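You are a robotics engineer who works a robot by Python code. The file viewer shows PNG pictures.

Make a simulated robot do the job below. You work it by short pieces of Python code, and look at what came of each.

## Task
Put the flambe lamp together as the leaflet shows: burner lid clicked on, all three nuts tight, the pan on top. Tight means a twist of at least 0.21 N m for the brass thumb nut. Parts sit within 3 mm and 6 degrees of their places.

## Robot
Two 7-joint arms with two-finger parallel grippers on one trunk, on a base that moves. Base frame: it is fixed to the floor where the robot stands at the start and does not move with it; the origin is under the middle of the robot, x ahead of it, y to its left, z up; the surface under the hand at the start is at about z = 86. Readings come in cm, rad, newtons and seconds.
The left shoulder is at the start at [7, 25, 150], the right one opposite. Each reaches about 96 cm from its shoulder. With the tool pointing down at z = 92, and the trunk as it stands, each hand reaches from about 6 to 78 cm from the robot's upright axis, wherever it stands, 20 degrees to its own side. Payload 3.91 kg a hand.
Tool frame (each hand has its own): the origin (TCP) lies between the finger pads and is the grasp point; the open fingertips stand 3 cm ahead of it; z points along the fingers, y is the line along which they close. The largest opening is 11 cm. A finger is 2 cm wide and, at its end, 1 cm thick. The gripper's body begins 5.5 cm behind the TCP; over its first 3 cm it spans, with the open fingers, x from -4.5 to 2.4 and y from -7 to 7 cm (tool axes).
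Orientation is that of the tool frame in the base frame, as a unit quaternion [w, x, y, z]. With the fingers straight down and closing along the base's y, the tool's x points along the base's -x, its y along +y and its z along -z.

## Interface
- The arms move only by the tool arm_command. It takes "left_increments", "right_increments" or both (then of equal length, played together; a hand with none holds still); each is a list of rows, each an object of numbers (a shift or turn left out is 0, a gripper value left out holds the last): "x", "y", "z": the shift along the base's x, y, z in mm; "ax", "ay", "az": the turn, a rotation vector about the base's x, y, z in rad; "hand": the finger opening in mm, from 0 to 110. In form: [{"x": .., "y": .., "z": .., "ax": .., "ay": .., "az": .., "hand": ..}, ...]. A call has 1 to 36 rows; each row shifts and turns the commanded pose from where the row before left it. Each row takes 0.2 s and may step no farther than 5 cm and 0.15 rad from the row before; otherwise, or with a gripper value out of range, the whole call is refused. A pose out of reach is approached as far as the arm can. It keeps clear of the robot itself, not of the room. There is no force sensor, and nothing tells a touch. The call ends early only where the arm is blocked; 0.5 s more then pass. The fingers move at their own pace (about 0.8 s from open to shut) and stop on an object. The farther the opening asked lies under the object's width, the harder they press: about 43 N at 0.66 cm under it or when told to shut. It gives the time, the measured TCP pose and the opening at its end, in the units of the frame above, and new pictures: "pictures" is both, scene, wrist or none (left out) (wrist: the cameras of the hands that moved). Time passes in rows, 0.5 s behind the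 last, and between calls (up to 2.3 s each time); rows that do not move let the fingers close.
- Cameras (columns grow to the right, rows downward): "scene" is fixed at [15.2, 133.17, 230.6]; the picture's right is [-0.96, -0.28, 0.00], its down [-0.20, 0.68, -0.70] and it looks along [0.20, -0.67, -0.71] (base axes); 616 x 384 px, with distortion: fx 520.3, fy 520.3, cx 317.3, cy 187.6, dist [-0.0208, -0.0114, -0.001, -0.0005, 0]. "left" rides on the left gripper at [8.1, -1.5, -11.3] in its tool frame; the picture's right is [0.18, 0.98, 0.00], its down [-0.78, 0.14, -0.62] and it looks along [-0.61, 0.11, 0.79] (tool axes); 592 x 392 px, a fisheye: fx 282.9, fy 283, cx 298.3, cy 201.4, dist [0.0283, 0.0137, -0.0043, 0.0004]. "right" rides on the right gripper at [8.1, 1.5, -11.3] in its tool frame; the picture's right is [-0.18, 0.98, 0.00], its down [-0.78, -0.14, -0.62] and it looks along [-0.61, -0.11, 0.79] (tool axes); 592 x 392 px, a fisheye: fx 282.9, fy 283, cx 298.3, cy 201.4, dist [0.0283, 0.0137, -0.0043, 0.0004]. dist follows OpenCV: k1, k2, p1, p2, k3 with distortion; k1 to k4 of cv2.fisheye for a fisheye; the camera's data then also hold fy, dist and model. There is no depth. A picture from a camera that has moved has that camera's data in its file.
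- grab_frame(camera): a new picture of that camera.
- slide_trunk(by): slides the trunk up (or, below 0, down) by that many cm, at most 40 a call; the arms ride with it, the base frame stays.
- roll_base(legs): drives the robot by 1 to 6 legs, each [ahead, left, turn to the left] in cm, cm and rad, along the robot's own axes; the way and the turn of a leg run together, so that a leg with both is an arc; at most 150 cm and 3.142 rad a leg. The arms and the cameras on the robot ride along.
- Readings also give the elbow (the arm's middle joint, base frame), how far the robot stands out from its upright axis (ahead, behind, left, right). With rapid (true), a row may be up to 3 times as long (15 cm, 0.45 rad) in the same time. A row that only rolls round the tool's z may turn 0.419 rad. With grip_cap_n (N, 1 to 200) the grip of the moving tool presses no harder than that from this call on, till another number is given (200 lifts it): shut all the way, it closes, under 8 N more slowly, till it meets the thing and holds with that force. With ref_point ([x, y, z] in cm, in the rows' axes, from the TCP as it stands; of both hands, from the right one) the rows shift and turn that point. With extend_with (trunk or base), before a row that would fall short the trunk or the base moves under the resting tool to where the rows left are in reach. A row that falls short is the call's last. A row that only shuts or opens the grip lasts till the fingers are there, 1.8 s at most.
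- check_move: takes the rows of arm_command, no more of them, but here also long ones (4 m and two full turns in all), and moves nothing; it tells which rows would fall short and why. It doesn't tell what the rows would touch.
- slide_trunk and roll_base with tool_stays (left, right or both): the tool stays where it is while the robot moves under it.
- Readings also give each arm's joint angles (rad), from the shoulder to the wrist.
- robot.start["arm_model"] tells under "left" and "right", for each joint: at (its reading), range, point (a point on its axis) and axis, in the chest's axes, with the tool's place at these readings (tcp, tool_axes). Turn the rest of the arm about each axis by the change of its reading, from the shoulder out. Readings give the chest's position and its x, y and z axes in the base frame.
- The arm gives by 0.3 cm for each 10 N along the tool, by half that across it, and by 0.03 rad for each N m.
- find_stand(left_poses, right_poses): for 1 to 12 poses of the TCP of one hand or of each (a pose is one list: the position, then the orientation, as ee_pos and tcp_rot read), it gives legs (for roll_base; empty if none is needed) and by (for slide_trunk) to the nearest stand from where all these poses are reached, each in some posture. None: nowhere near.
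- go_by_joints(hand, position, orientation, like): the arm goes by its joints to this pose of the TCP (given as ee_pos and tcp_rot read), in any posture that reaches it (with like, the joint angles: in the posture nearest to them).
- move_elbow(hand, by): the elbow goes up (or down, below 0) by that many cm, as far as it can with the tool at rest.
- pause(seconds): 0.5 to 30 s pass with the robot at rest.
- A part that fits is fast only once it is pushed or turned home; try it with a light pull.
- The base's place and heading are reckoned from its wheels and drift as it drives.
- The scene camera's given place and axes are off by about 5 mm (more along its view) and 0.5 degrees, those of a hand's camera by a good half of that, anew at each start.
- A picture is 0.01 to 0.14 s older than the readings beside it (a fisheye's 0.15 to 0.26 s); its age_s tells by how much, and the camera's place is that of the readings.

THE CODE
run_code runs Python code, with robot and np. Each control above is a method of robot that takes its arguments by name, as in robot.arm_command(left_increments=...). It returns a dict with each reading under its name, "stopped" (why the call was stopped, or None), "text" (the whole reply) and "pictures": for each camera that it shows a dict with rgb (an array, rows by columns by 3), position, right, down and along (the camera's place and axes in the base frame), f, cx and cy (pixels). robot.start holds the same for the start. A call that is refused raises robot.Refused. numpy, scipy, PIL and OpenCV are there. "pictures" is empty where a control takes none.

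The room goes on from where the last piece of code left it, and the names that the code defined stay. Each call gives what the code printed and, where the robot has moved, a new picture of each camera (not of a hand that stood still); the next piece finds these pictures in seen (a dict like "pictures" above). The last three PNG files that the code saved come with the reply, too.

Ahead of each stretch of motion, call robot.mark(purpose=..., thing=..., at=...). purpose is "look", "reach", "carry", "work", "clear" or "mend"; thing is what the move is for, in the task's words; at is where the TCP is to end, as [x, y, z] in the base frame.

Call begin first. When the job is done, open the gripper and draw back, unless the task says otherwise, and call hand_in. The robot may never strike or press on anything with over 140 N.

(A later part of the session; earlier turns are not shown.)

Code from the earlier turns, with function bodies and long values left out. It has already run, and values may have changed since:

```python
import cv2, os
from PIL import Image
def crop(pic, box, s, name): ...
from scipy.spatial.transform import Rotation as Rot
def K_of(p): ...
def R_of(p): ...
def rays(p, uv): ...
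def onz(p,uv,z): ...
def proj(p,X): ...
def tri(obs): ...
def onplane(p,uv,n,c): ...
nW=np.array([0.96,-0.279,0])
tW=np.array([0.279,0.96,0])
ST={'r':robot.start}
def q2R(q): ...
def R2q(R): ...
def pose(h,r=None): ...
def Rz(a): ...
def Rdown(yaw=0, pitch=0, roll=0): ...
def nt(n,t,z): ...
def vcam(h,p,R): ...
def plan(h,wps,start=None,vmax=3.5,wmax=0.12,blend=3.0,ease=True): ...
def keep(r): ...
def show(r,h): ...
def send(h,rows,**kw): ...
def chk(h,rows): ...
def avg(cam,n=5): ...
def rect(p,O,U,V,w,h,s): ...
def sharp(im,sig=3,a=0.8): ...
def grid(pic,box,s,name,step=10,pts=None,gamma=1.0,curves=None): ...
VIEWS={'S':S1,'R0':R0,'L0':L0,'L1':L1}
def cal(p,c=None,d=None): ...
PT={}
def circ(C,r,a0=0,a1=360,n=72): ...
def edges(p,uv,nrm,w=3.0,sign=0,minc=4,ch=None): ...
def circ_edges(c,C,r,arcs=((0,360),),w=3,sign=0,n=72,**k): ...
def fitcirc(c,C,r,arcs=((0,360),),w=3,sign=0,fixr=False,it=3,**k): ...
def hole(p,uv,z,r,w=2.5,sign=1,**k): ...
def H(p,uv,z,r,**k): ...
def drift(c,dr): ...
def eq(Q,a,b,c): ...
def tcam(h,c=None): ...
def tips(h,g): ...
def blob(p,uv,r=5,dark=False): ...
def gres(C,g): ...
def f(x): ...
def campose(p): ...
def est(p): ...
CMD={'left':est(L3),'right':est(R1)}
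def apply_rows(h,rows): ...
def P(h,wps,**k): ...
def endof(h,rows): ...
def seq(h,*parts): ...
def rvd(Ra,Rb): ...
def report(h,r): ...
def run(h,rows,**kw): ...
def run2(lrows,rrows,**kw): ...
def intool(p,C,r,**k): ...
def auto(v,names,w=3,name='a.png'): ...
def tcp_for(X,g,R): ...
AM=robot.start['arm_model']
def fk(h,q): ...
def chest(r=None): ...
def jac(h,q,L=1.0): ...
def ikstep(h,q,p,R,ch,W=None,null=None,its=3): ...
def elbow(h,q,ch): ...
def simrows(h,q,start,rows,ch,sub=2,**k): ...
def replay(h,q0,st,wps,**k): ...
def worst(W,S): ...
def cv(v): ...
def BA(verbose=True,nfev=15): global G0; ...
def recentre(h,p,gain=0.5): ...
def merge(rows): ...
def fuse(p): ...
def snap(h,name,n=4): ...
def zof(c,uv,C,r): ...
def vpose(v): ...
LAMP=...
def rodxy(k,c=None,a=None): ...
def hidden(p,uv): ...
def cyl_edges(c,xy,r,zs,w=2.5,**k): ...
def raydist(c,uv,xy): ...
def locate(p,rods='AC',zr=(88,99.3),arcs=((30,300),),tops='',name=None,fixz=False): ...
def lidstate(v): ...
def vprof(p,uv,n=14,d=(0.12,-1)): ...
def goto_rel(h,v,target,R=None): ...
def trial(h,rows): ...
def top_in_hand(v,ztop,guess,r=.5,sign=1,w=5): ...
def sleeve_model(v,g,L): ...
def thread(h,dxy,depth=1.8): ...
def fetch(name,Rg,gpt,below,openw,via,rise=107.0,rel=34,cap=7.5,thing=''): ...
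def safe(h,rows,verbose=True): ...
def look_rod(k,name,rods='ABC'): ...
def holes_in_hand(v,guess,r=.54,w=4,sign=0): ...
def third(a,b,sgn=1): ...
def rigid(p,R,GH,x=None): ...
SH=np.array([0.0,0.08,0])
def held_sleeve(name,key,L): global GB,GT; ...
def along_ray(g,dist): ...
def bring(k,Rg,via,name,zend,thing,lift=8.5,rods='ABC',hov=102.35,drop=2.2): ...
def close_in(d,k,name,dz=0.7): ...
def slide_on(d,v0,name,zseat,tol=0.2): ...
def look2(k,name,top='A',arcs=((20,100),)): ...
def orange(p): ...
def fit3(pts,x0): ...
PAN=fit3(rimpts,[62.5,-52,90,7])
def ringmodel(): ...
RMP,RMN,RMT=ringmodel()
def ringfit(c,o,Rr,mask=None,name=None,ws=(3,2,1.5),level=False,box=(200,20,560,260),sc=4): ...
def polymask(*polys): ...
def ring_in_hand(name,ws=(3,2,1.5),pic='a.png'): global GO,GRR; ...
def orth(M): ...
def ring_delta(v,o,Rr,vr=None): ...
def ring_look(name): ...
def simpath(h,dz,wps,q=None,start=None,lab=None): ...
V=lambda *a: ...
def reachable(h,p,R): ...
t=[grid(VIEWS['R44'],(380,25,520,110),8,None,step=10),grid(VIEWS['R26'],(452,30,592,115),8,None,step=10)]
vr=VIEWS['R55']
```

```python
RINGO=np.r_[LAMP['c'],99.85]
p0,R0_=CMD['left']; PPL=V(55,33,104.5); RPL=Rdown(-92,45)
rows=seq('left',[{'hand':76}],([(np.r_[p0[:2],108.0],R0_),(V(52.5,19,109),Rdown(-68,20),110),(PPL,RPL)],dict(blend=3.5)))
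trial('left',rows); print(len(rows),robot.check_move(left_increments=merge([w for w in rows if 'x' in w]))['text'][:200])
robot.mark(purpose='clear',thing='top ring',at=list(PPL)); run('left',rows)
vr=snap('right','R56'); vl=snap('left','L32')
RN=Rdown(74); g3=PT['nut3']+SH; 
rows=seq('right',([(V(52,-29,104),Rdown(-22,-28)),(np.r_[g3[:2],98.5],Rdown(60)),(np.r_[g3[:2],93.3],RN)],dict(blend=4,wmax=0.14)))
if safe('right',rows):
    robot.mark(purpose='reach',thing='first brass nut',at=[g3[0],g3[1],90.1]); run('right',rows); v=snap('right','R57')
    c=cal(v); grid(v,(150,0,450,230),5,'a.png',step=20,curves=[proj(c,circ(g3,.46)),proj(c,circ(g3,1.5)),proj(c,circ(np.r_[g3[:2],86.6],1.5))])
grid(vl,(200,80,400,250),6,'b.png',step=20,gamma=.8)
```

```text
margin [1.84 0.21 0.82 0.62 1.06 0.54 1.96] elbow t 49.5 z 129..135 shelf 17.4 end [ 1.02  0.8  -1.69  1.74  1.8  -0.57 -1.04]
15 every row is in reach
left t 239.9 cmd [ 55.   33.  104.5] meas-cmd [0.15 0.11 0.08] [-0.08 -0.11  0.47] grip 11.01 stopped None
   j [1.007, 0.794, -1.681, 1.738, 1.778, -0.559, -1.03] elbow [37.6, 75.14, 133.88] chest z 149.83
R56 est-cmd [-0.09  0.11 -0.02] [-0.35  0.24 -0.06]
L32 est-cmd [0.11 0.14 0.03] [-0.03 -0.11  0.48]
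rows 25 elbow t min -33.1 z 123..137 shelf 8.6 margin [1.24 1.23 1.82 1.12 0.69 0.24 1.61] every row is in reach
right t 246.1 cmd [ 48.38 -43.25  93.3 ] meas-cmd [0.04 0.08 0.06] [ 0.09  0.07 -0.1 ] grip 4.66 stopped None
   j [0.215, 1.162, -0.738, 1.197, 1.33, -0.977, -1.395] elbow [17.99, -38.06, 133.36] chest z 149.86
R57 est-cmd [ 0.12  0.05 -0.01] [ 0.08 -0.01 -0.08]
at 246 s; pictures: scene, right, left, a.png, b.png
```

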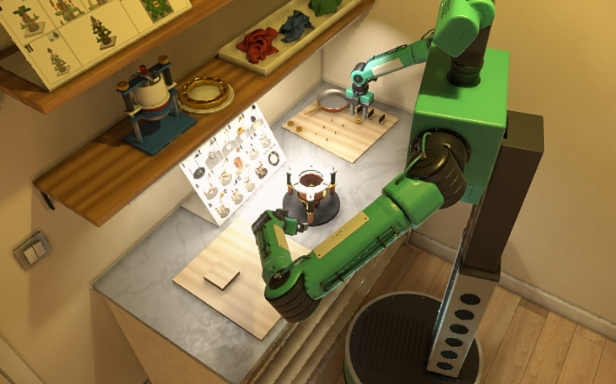

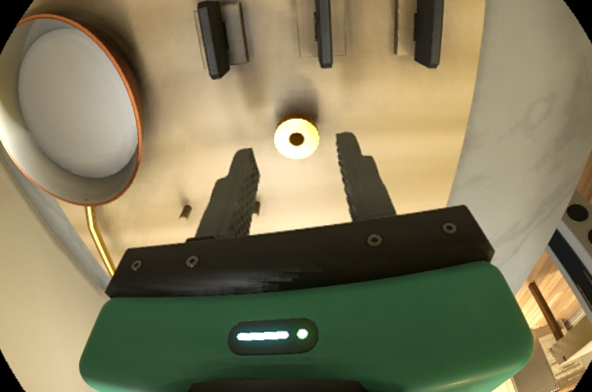

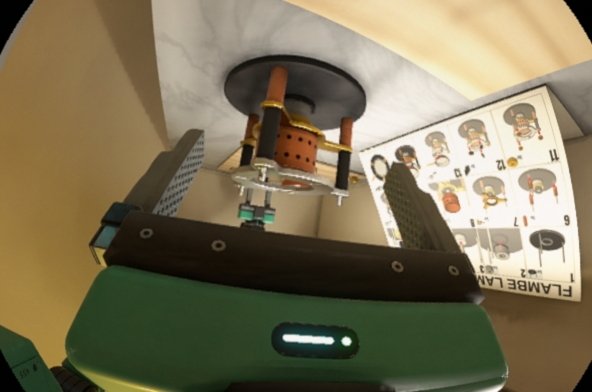

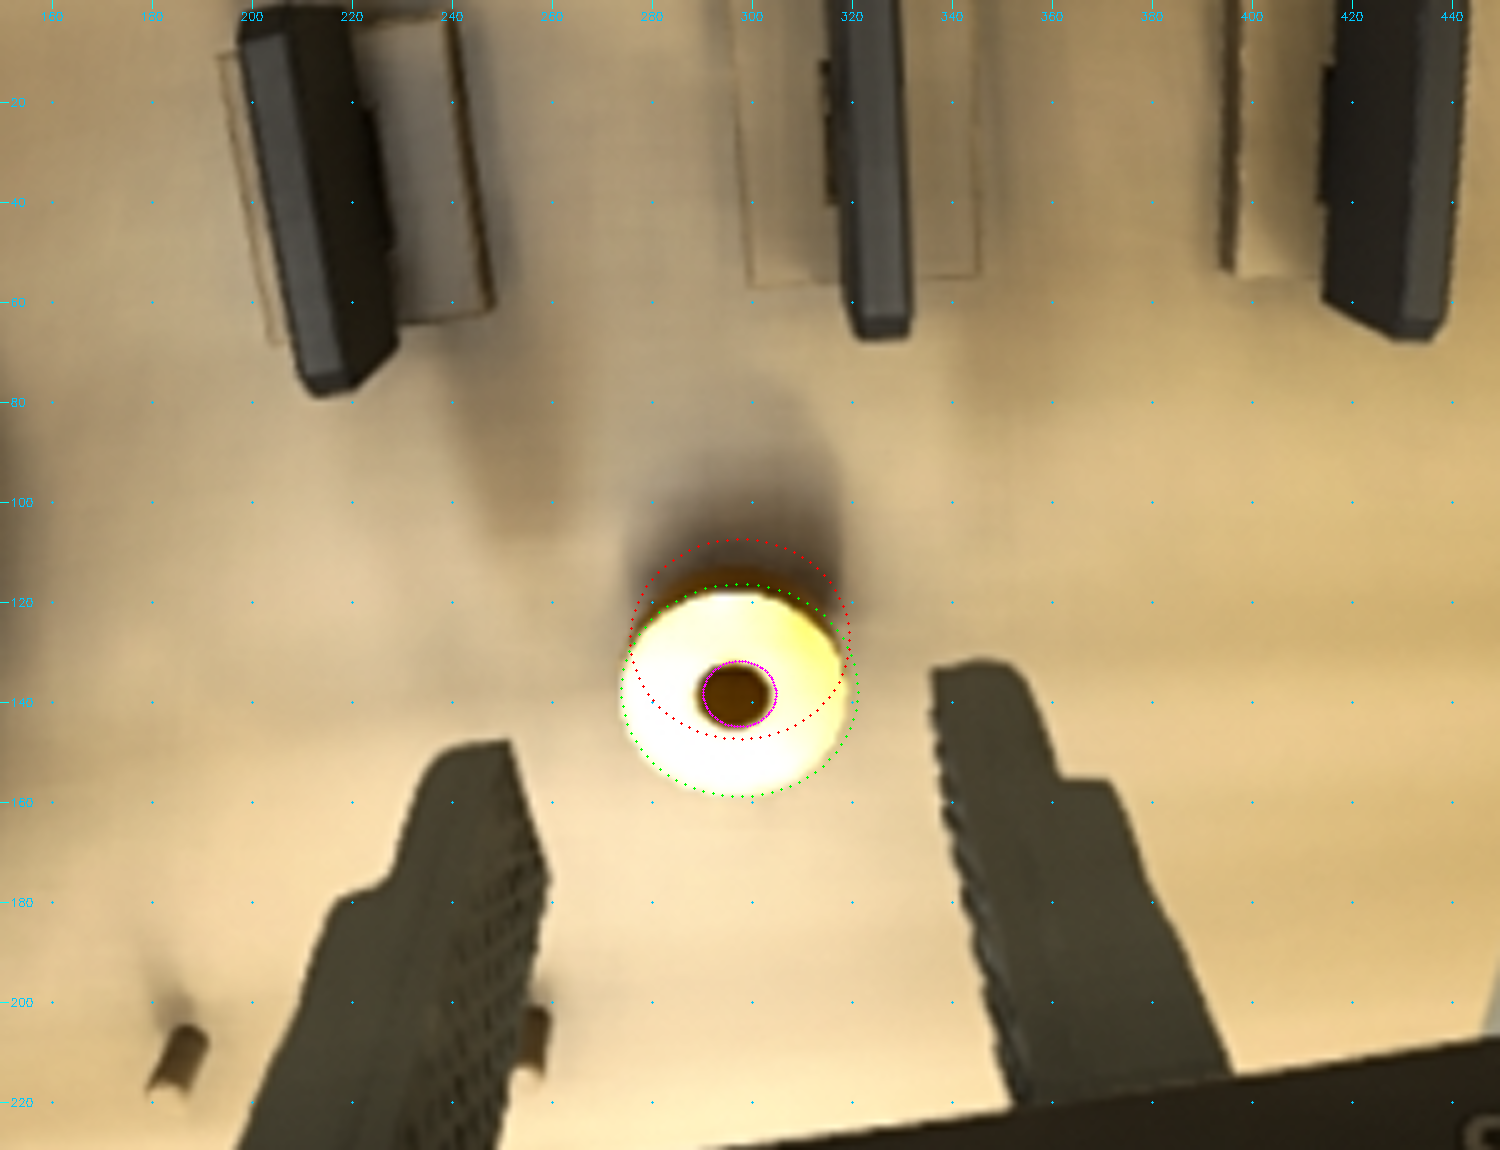

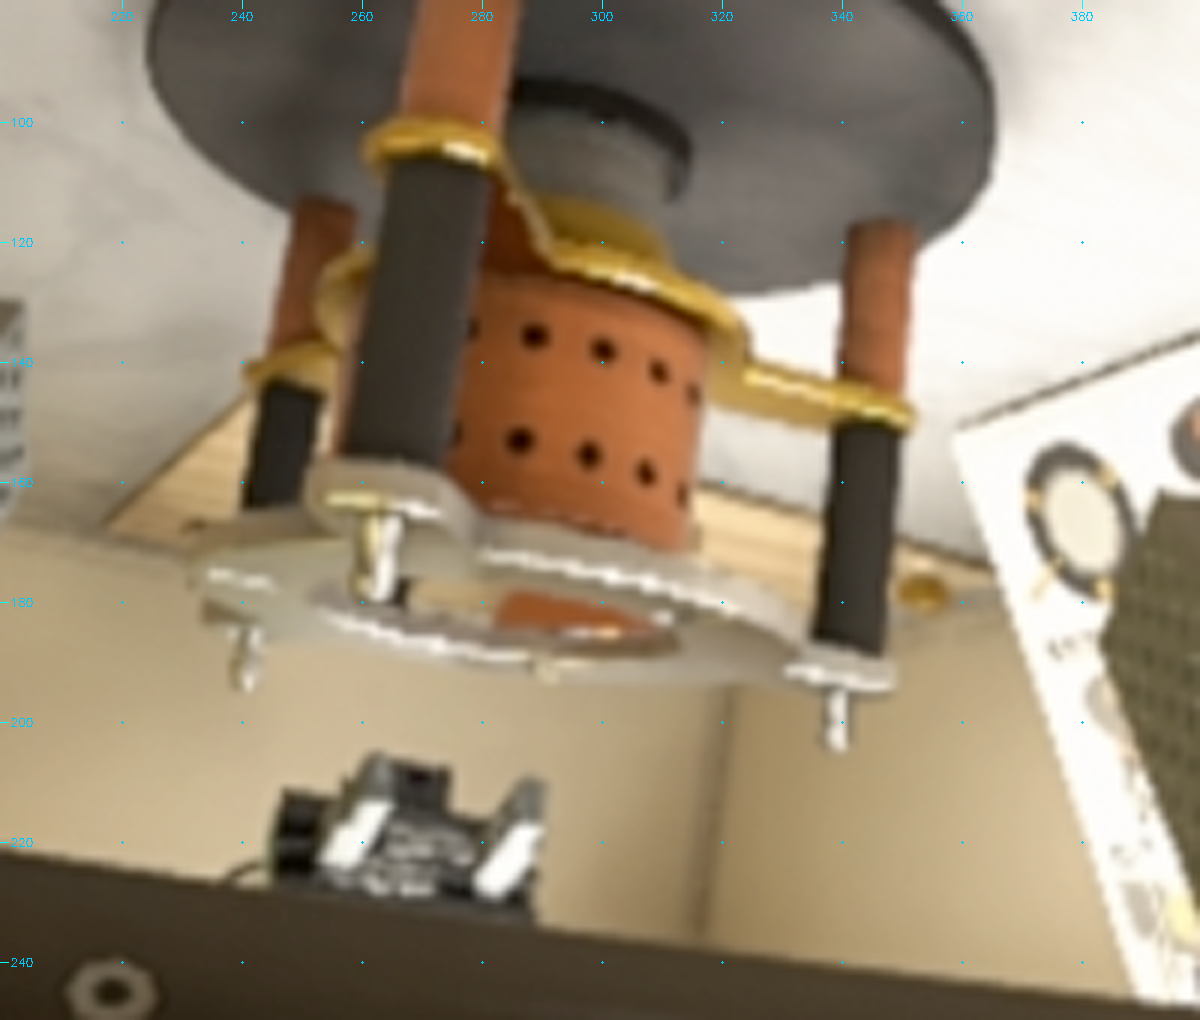

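```python
v=VIEWS['R57']; c=cal(v); p,R=v['tcp']
C,rr,E,e=fitcirc(c,g3,.46,w=3,sign=1); C2,r2,E2,e2=fitcirc(c,np.r_[C[:2],88.25],1.45,w=2.5,sign=-1); print(C,rr,e,C2,r2,e2)
obs=[(c,proj(c,C)[0])]
for n in ('R9','R0','R1'):
    c9=cv(n); C9,r9,E9,e9=fitcirc(c9,PT['nut3'],.46,w=3,sign=1); obs.append((c9,proj(c9,C9)[0])); print(n,C9,r9,e9)
print(tri(obs[:2]),tri(obs)); print(zof(c,(296.5,113),C,1.45),zof(c,(296.5,117.5),C,1.45))
print(onz(c,[(300,57),(346,54)],87.2), onz(c,[(300,57),(346,54)],86.6))
```

```text
[ 48.46 -43.25  88.25] 0.4682685781696628 0.005790981404081297 [ 48.48 -43.23  88.25] 1.4399774773901217 0.008761416005262368
R9 [ 48.39 -43.33  88.25] 0.46365938063168216 0.010640299744326343
R0 [ 48.37 -43.32  88.25] 0.4252108628877212 0.00836132829060049
R1 [ 48.39 -43.31  88.25] 0.43897581042948447 0.007628383165364433
(array([ 48.41, -43.3 ,  88.29]), [array([ 0.4, -0.7]), array([0.4, 0.4])]) (array([ 48.39, -43.3 ,  88.3 ]), [array([ 0.7, -0.8]), array([0.3, 0.2]), array([0.1, 0.2]), array([-0.1,  0.1])])
[np.float64(87.4481688586963), np.float64(79.71598435441656)] [np.float64(88.23547575564419), np.float64(80.85915578025565)]
[[ 46.04 -47.62  87.2 ]
 [ 43.48 -46.64  87.2 ]] [[ 46.08 -47.53  86.6 ]
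 [ 43.43 -46.52  86.6 ]]
at 246 s; pictures: none, as the robot has not moved
```

```python
def nut_in_hand(name,guess,pic='a.png',n=4):
    v=snap('right',name,n)
    C,rr,E,e=intool(v,guess,.465,w=4,sign=1)
    C2,r2,E2,e2=intool(v,C,1.44,w=3,sign=-1,arcs=((-50,50),))
    print('nut hole in hand',C,'r %.3f e %.3f'%(rr,e),len(E))
    if pic: grid(v,(250,115,350,215),9,pic,curves=[E])
    return v,C,rr
def take_nut(v,C,name,ztop=88.28):
    p,R=v['tcp']; dd=np.r_[C[:2]-p[:2],ztop+1.85-p[2]]; print(dd); p0,Rc=CMD['right']
    rows=seq('right',([(p0+[dd[0],dd[1],-0.6],Rc,42),(p0+dd,Rc)],dict(vmax=1.2,blend=0.5)),[{'x':0},{'hand':0},{'x':0}])
    r=run('right',rows,grip_cap_n=7.5); v=snap('right',name); p,R=v['tcp']
    g=R.T@(np.r_[C[:2],ztop]-p); print('expected',g); return nut_in_hand(name,g)
v,GN,rr=take_nut(v,(C+C2)/2,'R58')
```

```text
[-0.02 -0.05 -3.16]
right t 249.6 cmd [ 48.36 -43.3   90.14] meas-cmd [ 0.05  0.02 -0.01] [ 0.23 -0.11 -0.1 ] grip 2.72 stopped None
   j [0.229, 1.091, -0.745, 1.1, 1.318, -0.953, -1.447] elbow [18.89, -36.77, 131.04] chest z 149.86
R58 est-cmd [0.02 0.06 0.  ] [ 0.27 -0.05 -0.11]
expected [-0.01 -0.09  1.86]
R58 est-cmd [0.02 0.06 0.  ] [ 0.27 -0.05 -0.11]
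nut hole in hand [ 0.19 -0.    1.86] r 0.472 e 0.007 72
at 250 s; pictures: scene, right, a.png
```

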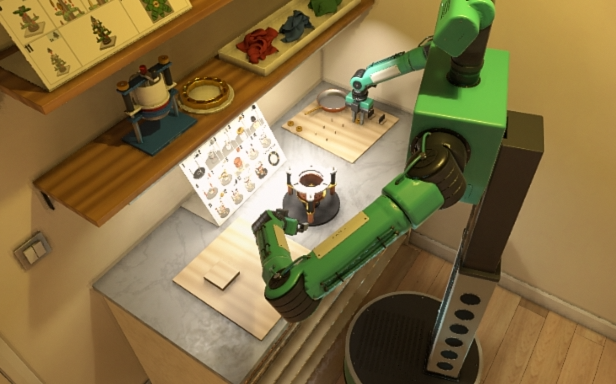

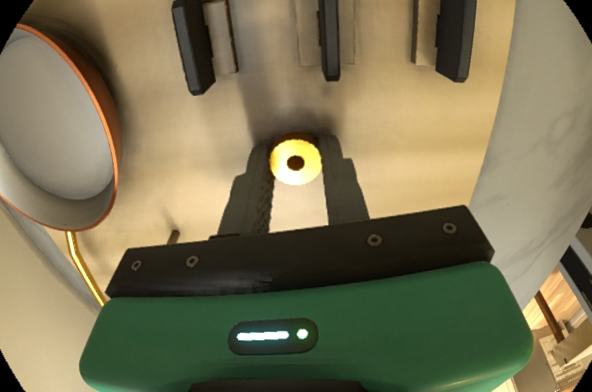

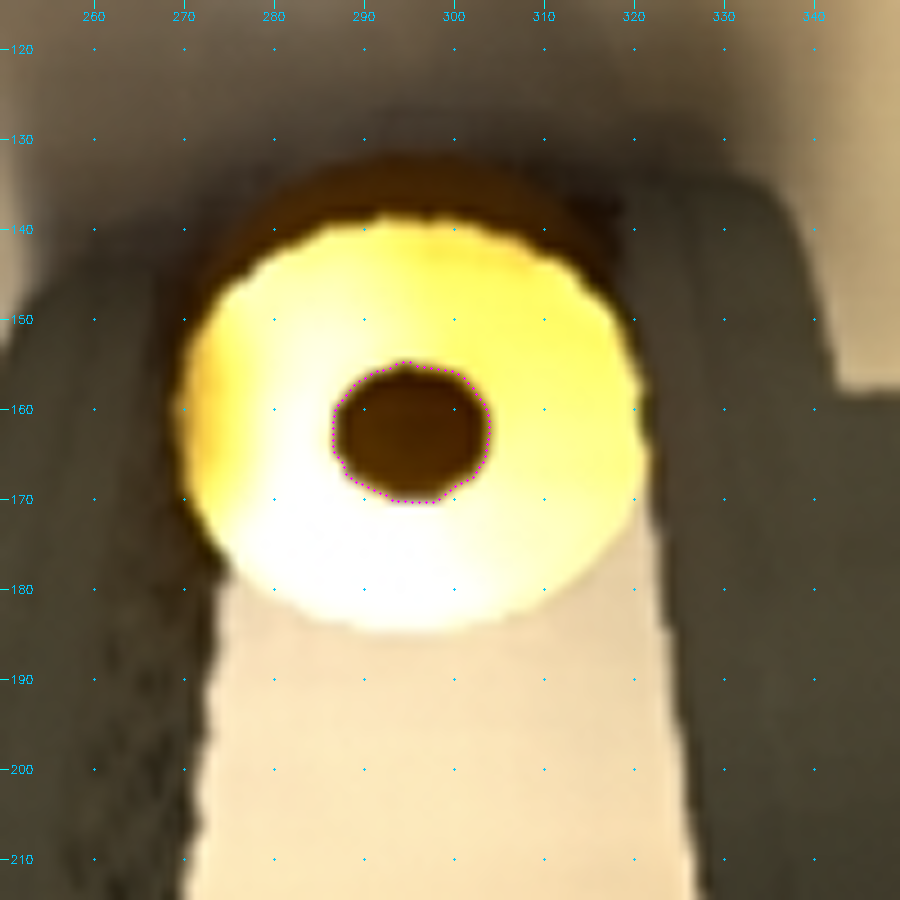

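```python
def board_shift(v1,v2,z,centres,half=1.6,s=25):
    """shift of level patches between two views, in cm"""
    out=[]
    for C in centres:
        a,b=[cv2.cvtColor(rect(cal(v),np.r_[C[0]-half,C[1]-half,z],[1,0,0],[0,1,0],2*half,2*half,s),cv2.COLOR_RGB2GRAY).astype(np.float32) for v in(v1,v2)]
        a=a-cv2.GaussianBlur(a,(0,0),8); b=b-cv2.GaussianBlur(b,(0,0),8); m=int(.5*s)
        res=cv2.matchTemplate(b,a[m:-m,m:-m],cv2.TM_CCOEFF_NORMED); _,mx,_,l=cv2.minMaxLoc(res); out.append(((np.array(l)-m)/s,round(mx,2)))
    return out
v1,v2=VIEWS['R57'],VIEWS['R58']
print(board_shift(v1,v2,87.0,[(46.08,-47.55),(43.45,-46.55)],1.0),board_shift(v1,v2,87.5,[onz(cal(v1),(184,210),87.5)[:2]],1.3))
for v_ in (v1,v2):
    c=cal(v_); Cc=onz(c,(296.5,138.5) if v_ is v1 else (295.3,162.5),88.28)
    print(fitcirc(c,Cc,1.44,w=2.5,sign=-1)[:2], fitcirc(c,np.r_[PAN[:2],89.64],7.55,w=5,sign=0,arcs=((90,200),))[:2])
Image.fromarray(np.concatenate([rect(cal(v_),V(58,-37,87.0),[0,-1,0],[-1,0,0],16,20,45) for v_ in(v1,v2)],1)).save('a.png')
```

```text
[(array([-0.08, -0.08]), 0.62), (array([-0.08, -0.12]), 0.7)] [(array([-0.32, -0.24]), 0.91)]
(array([ 48.47, -43.25,  88.28]), np.float64(1.4373281571168455)) (array([ 62.32, -53.53,  89.64]), np.float64(7.465567887816861))
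(array([ 48.34, -43.39,  88.28]), np.float64(1.42842265899397)) (array([ 62.12, -53.63,  89.64]), np.float64(7.436771559304321))
at 250 s; pictures: a.png
```

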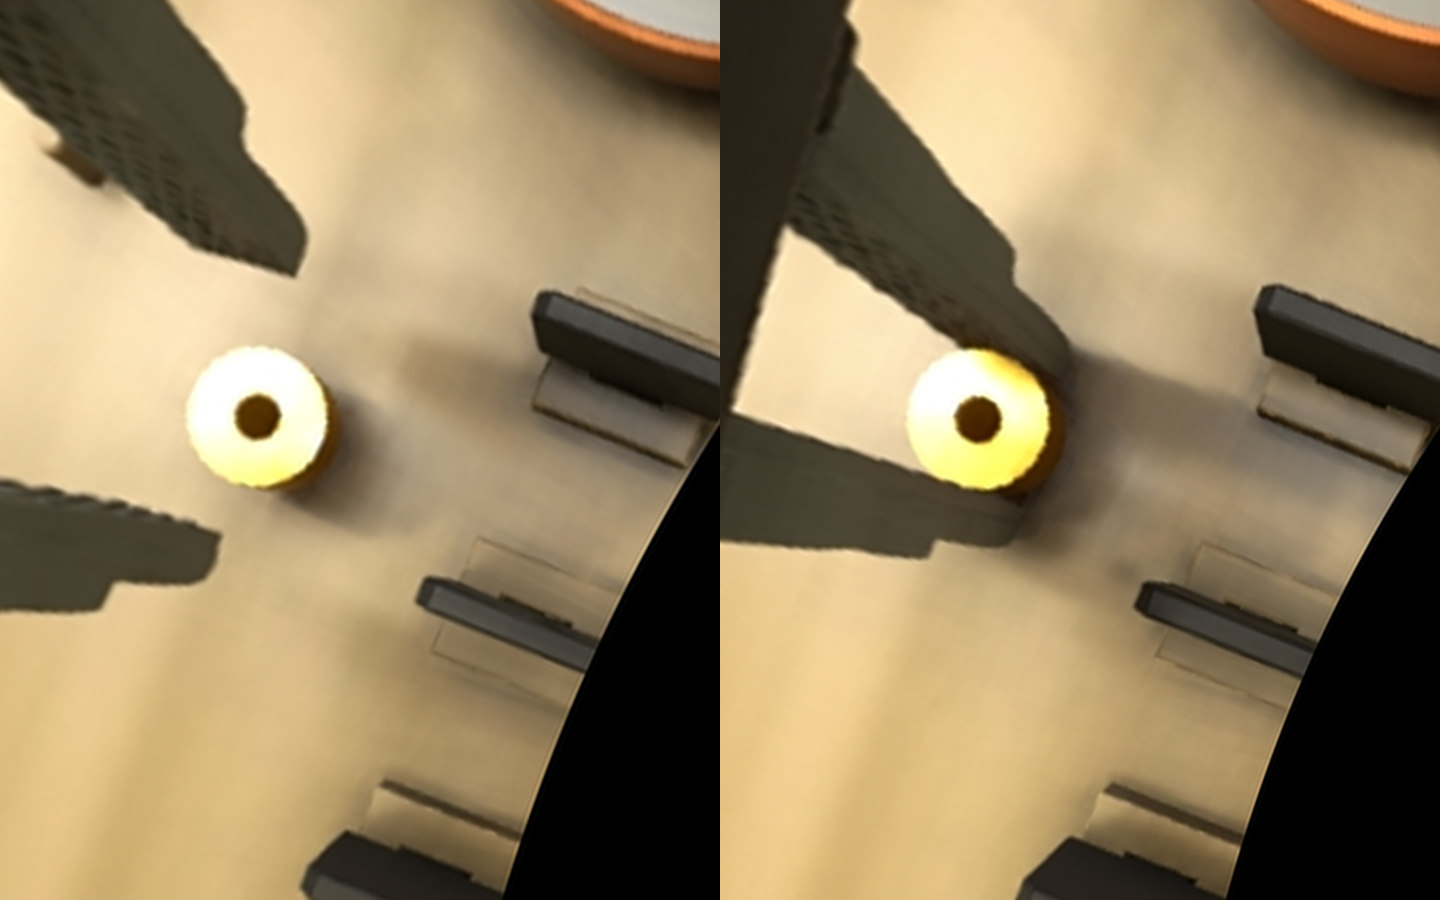

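```python
GN=along_ray(GN,-0.08); print(GN); HN=1.68
def nut_to(k,yaw,via,name,thing,lift=9):
    p0,R0_=CMD['right']; Rg=Rdown(yaw); tg=tcp_for(np.r_[rodxy(k),101.38+0.8],GN+[0,0,HN],Rg)
    rows=seq('right',([(p0+[0,0,lift],via[0])]+via[1:]+[(tg+[0,0,1.6],Rg)],dict(blend=4,wmax=0.14)),[{'z':-7},{'z':-6},{'z':-3}])
    if not safe('right',rows): return None
    robot.mark(purpose='carry',thing=thing,at=[tg[0],tg[1],103.5]); run('right',rows); return nut_look(k,name)
def nut_look(k,name):
    v,g,rr=nut_in_hand(name,GN,pic=None); p,R=v['tcp']; c=cal(v); b=p+R@(GN+[0,0,HN]); print('bottom',b,'nominal delta',rodxy(k)-b[:2])
    grid(v,(0,0,592,260),3,'a.png',step=20,curves=[proj(c,(Rz(LAMP['a'])@RMP.T).T+RINGO)]+[proj(c,circ(np.r_[rodxy(j),101.38],.33)) for j in'ABC'])
    vl=avg('left'); u=proj(cal(vl),np.r_[rodxy(k),101.38])[0]; grid(vl,(u[0]-25,u[1]-22,u[0]+25,u[1]+28),16,'b.png',step=5,gamma=.8); return v
v=nut_to('C',216,[Rdown(88),(V(48.3,-20,107.5),Rdown(150))],'R59','first brass nut onto its rod')
```

```text
[ 0.15 -0.01  1.93]
rows 24 elbow t min -34.1 z 127..140 shelf 11.3 margin [1.35 1.23 1.46 0.42 1.5  0.42 0.3 ] every row is in reach
right t 255.4 cmd [ 48.02   1.12 105.79] meas-cmd [0.01 0.09 0.14] [-0.03  0.47 -0.11] grip 2.72 stopped None
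   j [0.588, 0.85, -1.124, 2.07, 0.883, -1.552, -2.686] elbow [28.88, -30.76, 127.47] chest z 149.72
R59 est-cmd [0.02 0.09 0.11] [ 0.07  0.44 -0.12]
nut hole in hand [ 0.17 -0.12  1.93] r 0.392 e 0.023 61
bottom [ 48.12   1.3  102.29] nominal delta [ 0.01 -0.09]
at 255 s; pictures: scene, right, a.png, b.png
```

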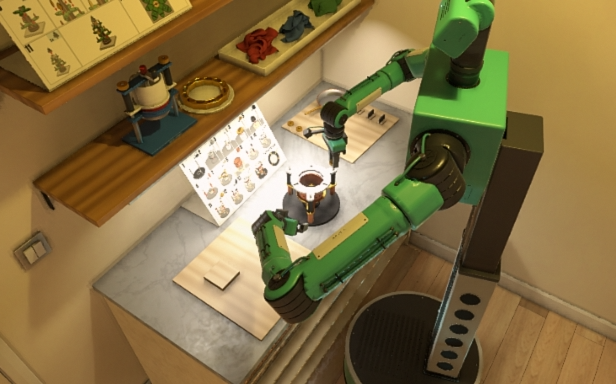

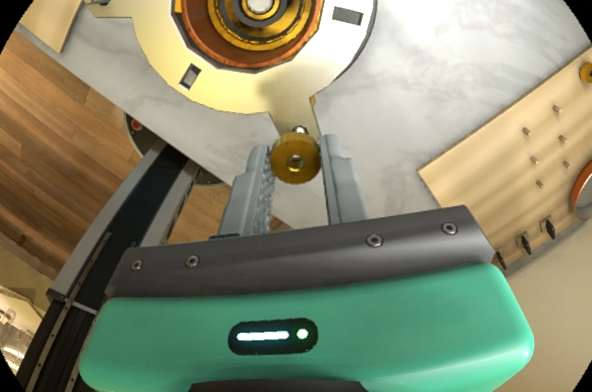

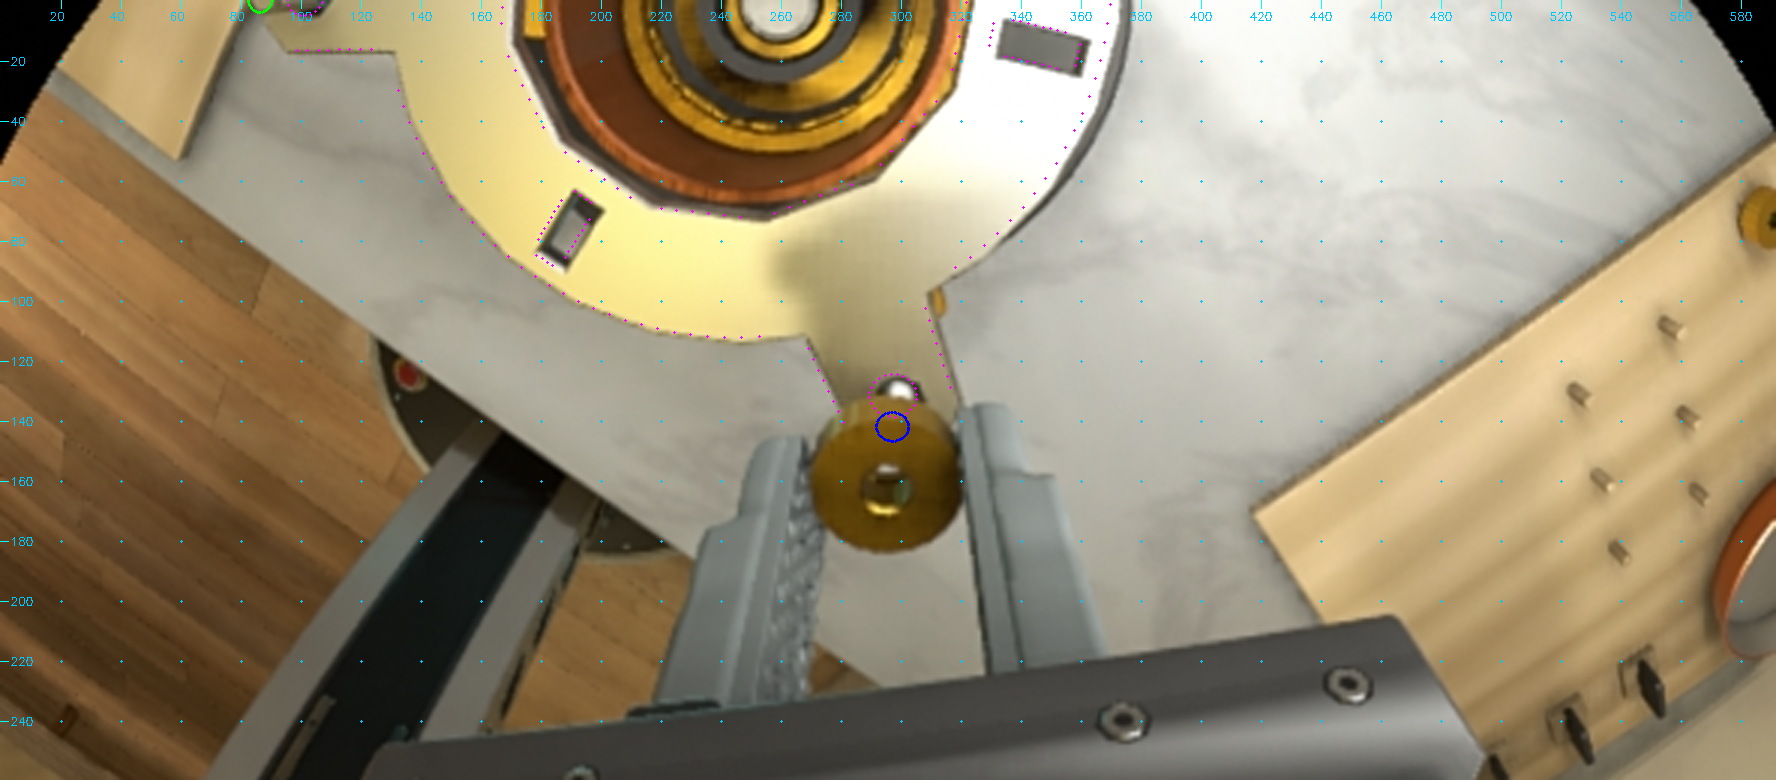

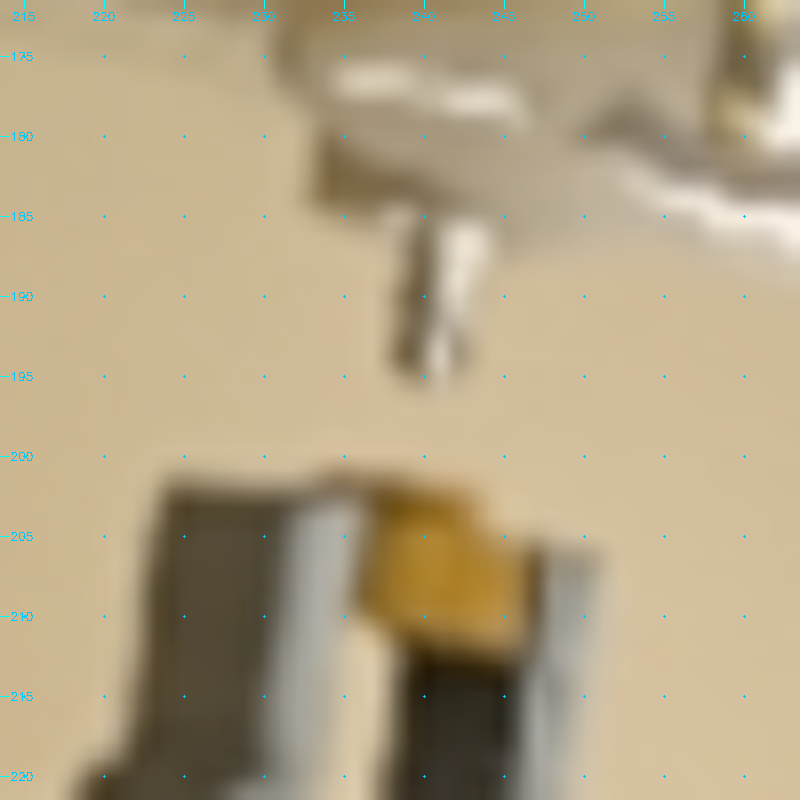

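```python
BODYR=[(0,260),(125,243),(470,200),(592,230),(592,392),(0,392)]
MASKN=polymask(BODYR,[(243,140),(275,126),(340,126),(375,230),(210,240)])
def nut_ring(v,k,name='a.png',box=(150,0,400,200)):
    c=cal(v); p,R=v['tcp']; o,Rr=ringfit(c,RINGO,Rz(LAMP['a']),mask=MASKN,name=name,ws=(4,2,1.5),level=True,box=box,sc=5)
    h=o+Rr@Rz(120*'BAC'.index(k))@[9.16,0,0]; b=p+R@(GN+[0,0,HN]); print('hole',h,'bottom',b,'delta',h-b); return o,Rr,h,b
o,Rr,h_,b=nut_ring(v,'C'); c=cal(v)
grid(v,(265,115,330,190),14,'b.png',step=5,curves=[proj(c,circ(h_,.52)),proj(c,circ(np.r_[h_[:2],h_[2]+.25],.385)),proj(c,circ(b+[0,0,HN],1.44))])
```

```text
ring o [54.57  7.57 99.84] rot [-0.   -0.    0.31] n 155 med 0.3
hole [48.18  1.01 99.84] bottom [ 48.12   1.3  102.29] delta [ 0.05 -0.29 -2.45]
at 255 s; pictures: a.png, b.png
```

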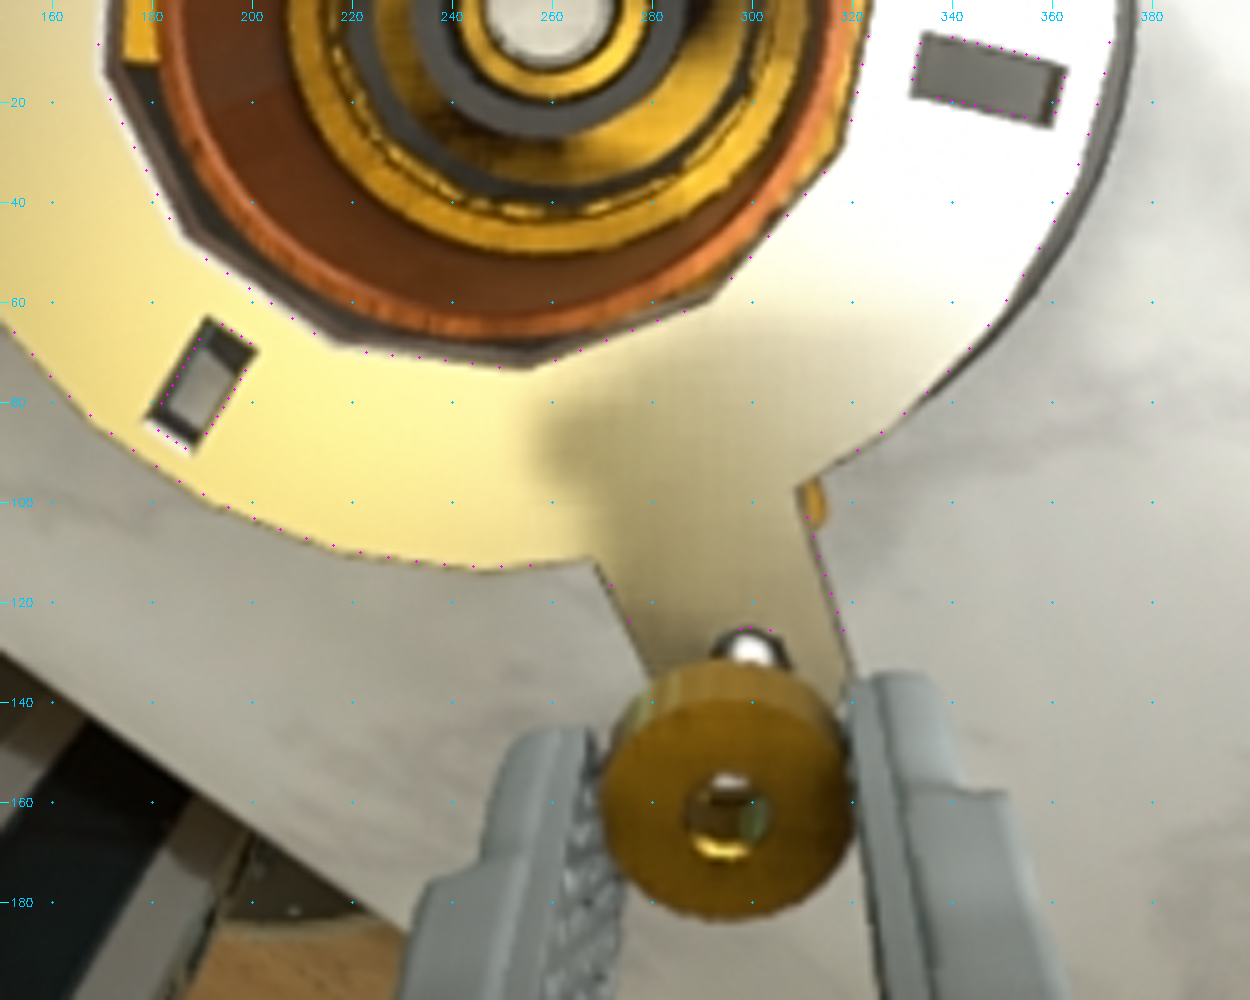

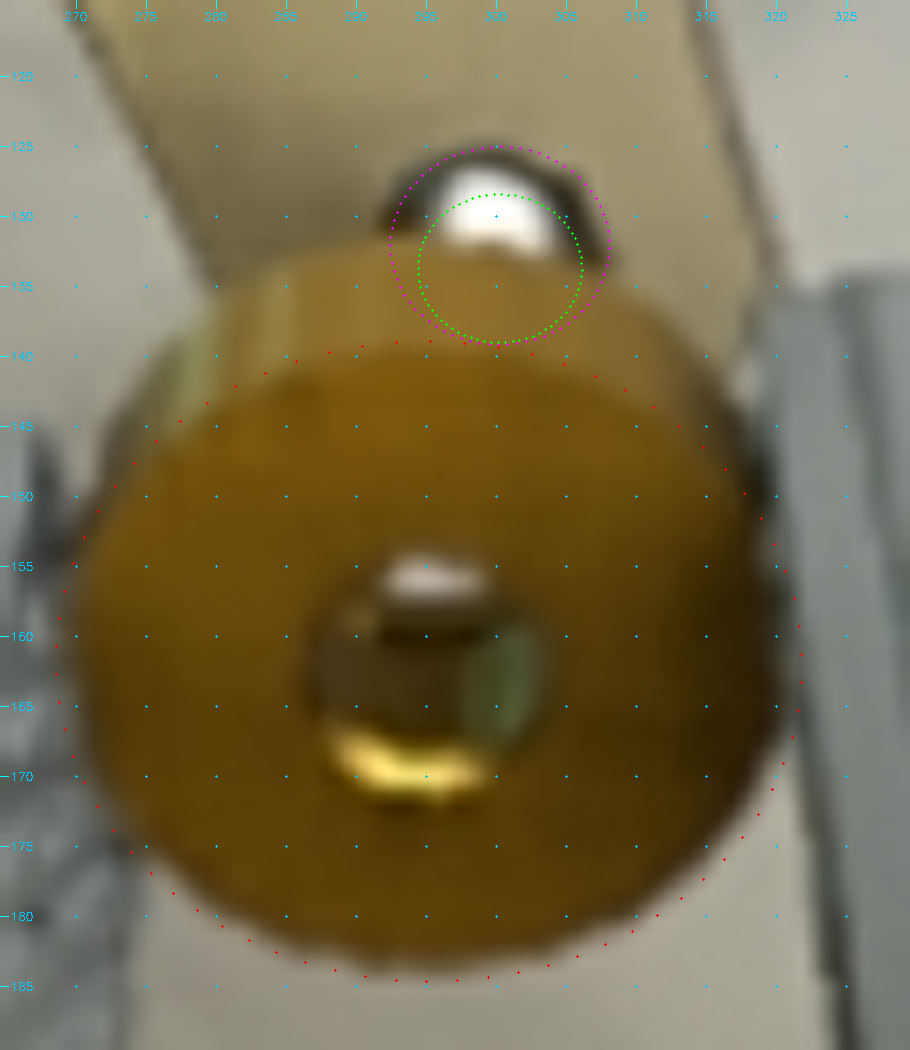

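```python
run('right',[{'x':1.3,'y':-2.2,'z':-1.0},{'z':-3},{'z':-3}])
def nut_look2(k,name):
    v=snap('right',name); o,Rr,h_,b=nut_ring(v,k,name=None); c=cal(v)
    grid(v,(255,110,340,195),10,'a.png',step=5,curves=[proj(c,circ(h_,.52))])
    vl=avg('left'); VIEWS[name+'L']=vl; u=proj(cal(vl),np.r_[rodxy(k),101.38])[0]; grid(vl,(u[0]-25,u[1]-22,u[0]+25,u[1]+28),16,'b.png',step=5,gamma=.8); return v
v=nut_look2('C','R60')
```

```text
right t 256.4 cmd [ 48.15   0.9  105.09] meas-cmd [ 0.01  0.15 -0.01] [-0.03  0.47 -0.11] grip 2.72 stopped None
   j [0.581, 0.848, -1.129, 2.051, 0.876, -1.534, -2.697] elbow [28.97, -30.43, 126.99] chest z 149.72
R60 est-cmd [ 0.02  0.22 -0.01] [ 0.02  0.47 -0.09]
ring o [54.54  7.8  99.73] rot [-0.   -0.   -0.17] n 151 med 0.3
hole [48.09  1.29 99.73] bottom [ 48.25   1.21 101.47] delta [-0.15  0.08 -1.74]
at 256 s; pictures: scene, right, a.png, b.png
```

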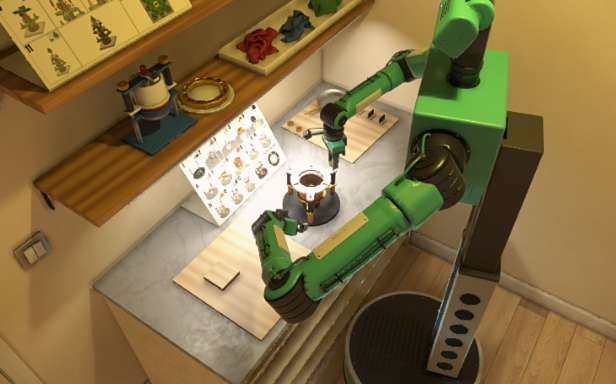

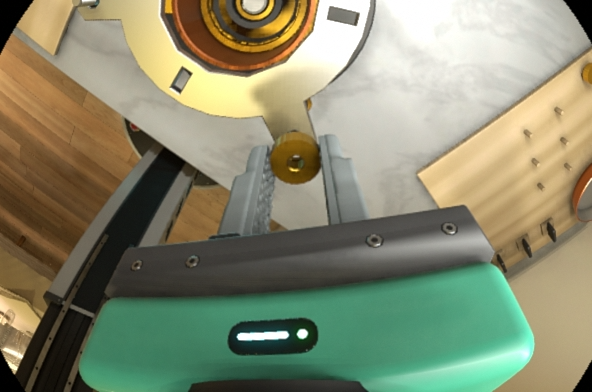

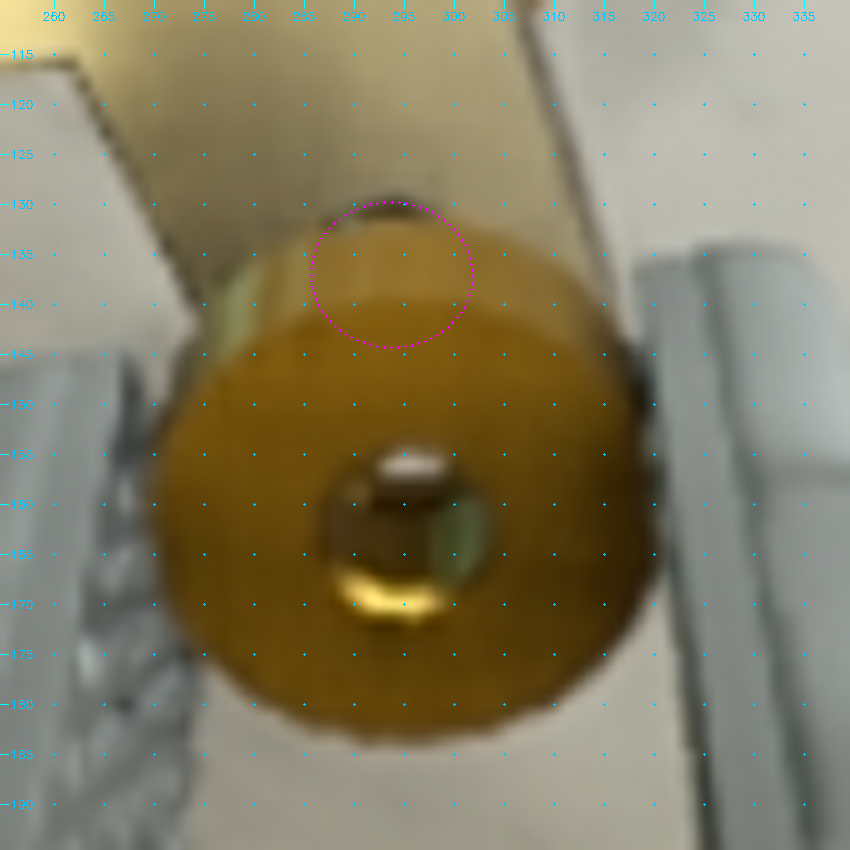

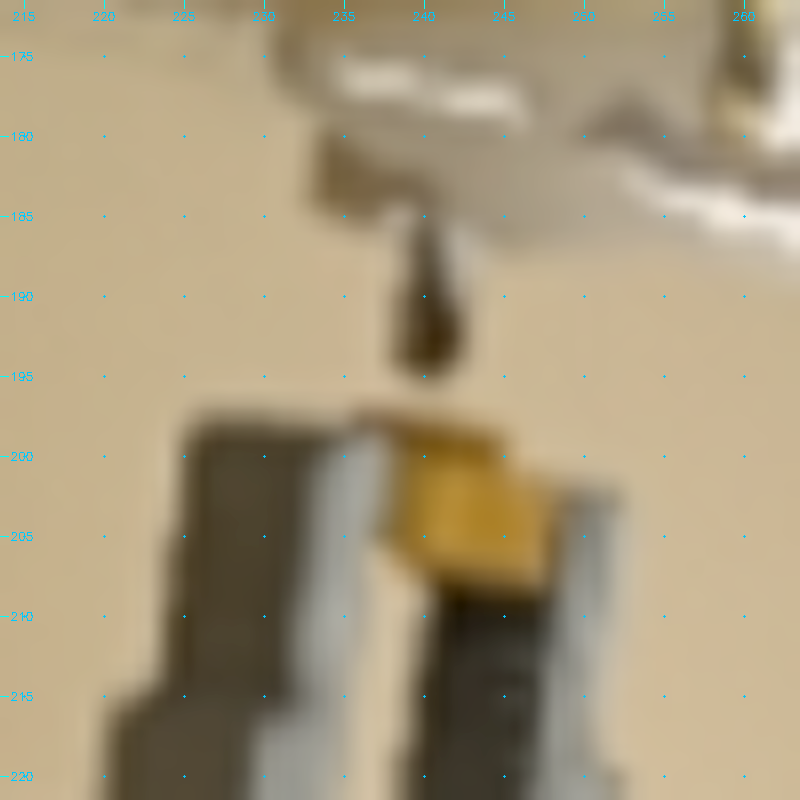

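```python
run('right',[{'x':-0.6,'y':1.1,'z':-1.0},{'z':-2},{'z':-2},{'z':-2},{'z':-2}])
v=nut_look2('C','R61')
```

```text
right t 257.8 cmd [ 48.09   1.01 104.19] meas-cmd [0.01 0.13 0.08] [-0.03  0.47  0.  ] grip 2.72 stopped None
   j [0.574, 0.841, -1.138, 2.037, 0.864, -1.52, -2.7] elbow [29.06, -30.29, 126.71] chest z 149.72
R61 est-cmd [0.04 0.1  0.08] [ 0.03  0.46 -0.1 ]
ring o [54.64  7.61 99.83] rot [ 0.   -0.    0.22] n 149 med 0.39
hole [48.24  1.05 99.83] bottom [ 48.21   1.2  100.66] delta [ 0.03 -0.14 -0.84]
at 258 s; pictures: scene, right, a.png, b.png
```

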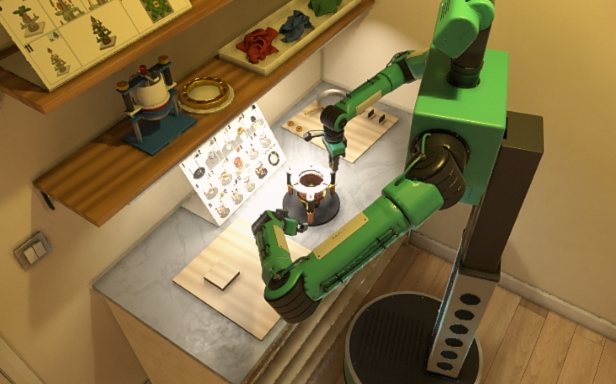

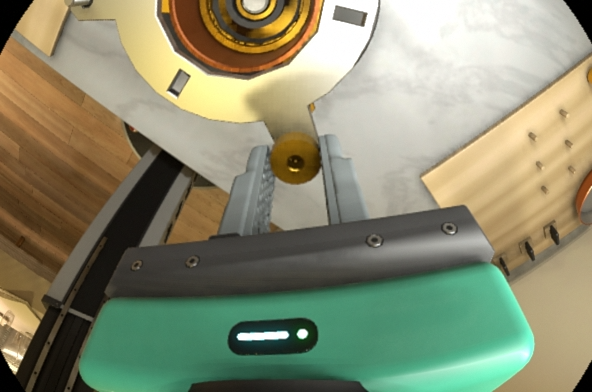

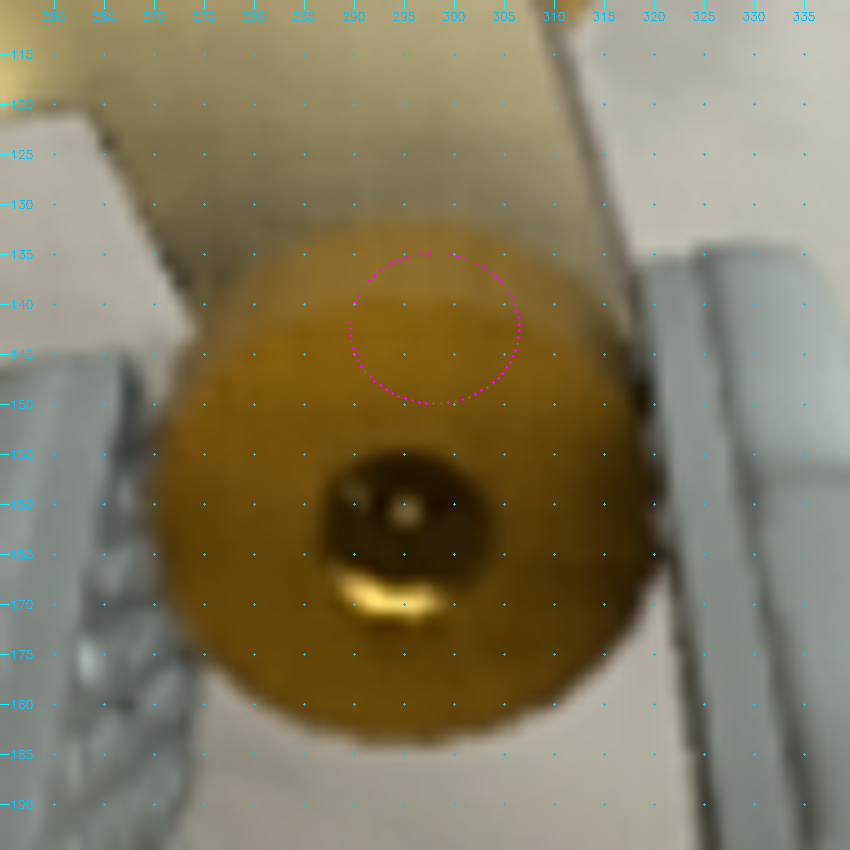

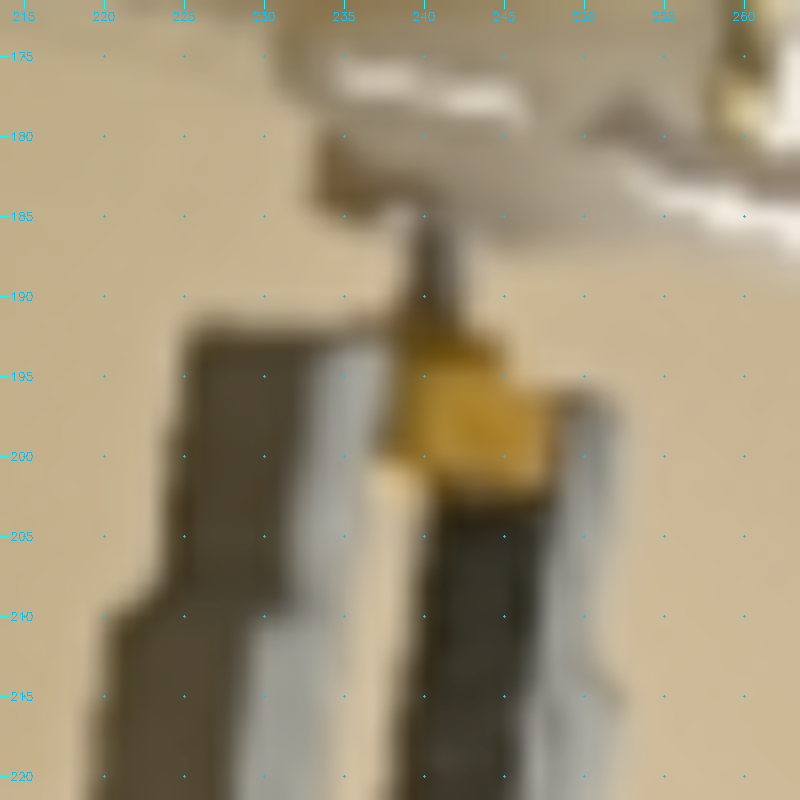

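```python
run('right',[{'x':0.2,'y':-0.4,'z':-2.0},{'z':-2},{'z':-1.5}])
v=nut_look2('C','R62')
```

```text
right t 258.7 cmd [ 48.11   0.97 103.64] meas-cmd [0.06 0.12 0.02] [-0.03  0.47  0.  ] grip 2.68 stopped None
   j [0.569, 0.84, -1.141, 2.026, 0.855, -1.51, -2.704] elbow [28.79, -30.33, 126.57] chest z 149.73
R62 est-cmd [0.   0.14 0.08] [-0.05  0.46 -0.09]
ring o [54.61  7.63 99.78] rot [ 0.   -0.    0.29] n 147 med 0.31
hole [48.21  1.07 99.78] bottom [ 48.2    1.19 100.11] delta [ 0.02 -0.12 -0.33]
at 259 s; pictures: scene, right, a.png, b.png
```

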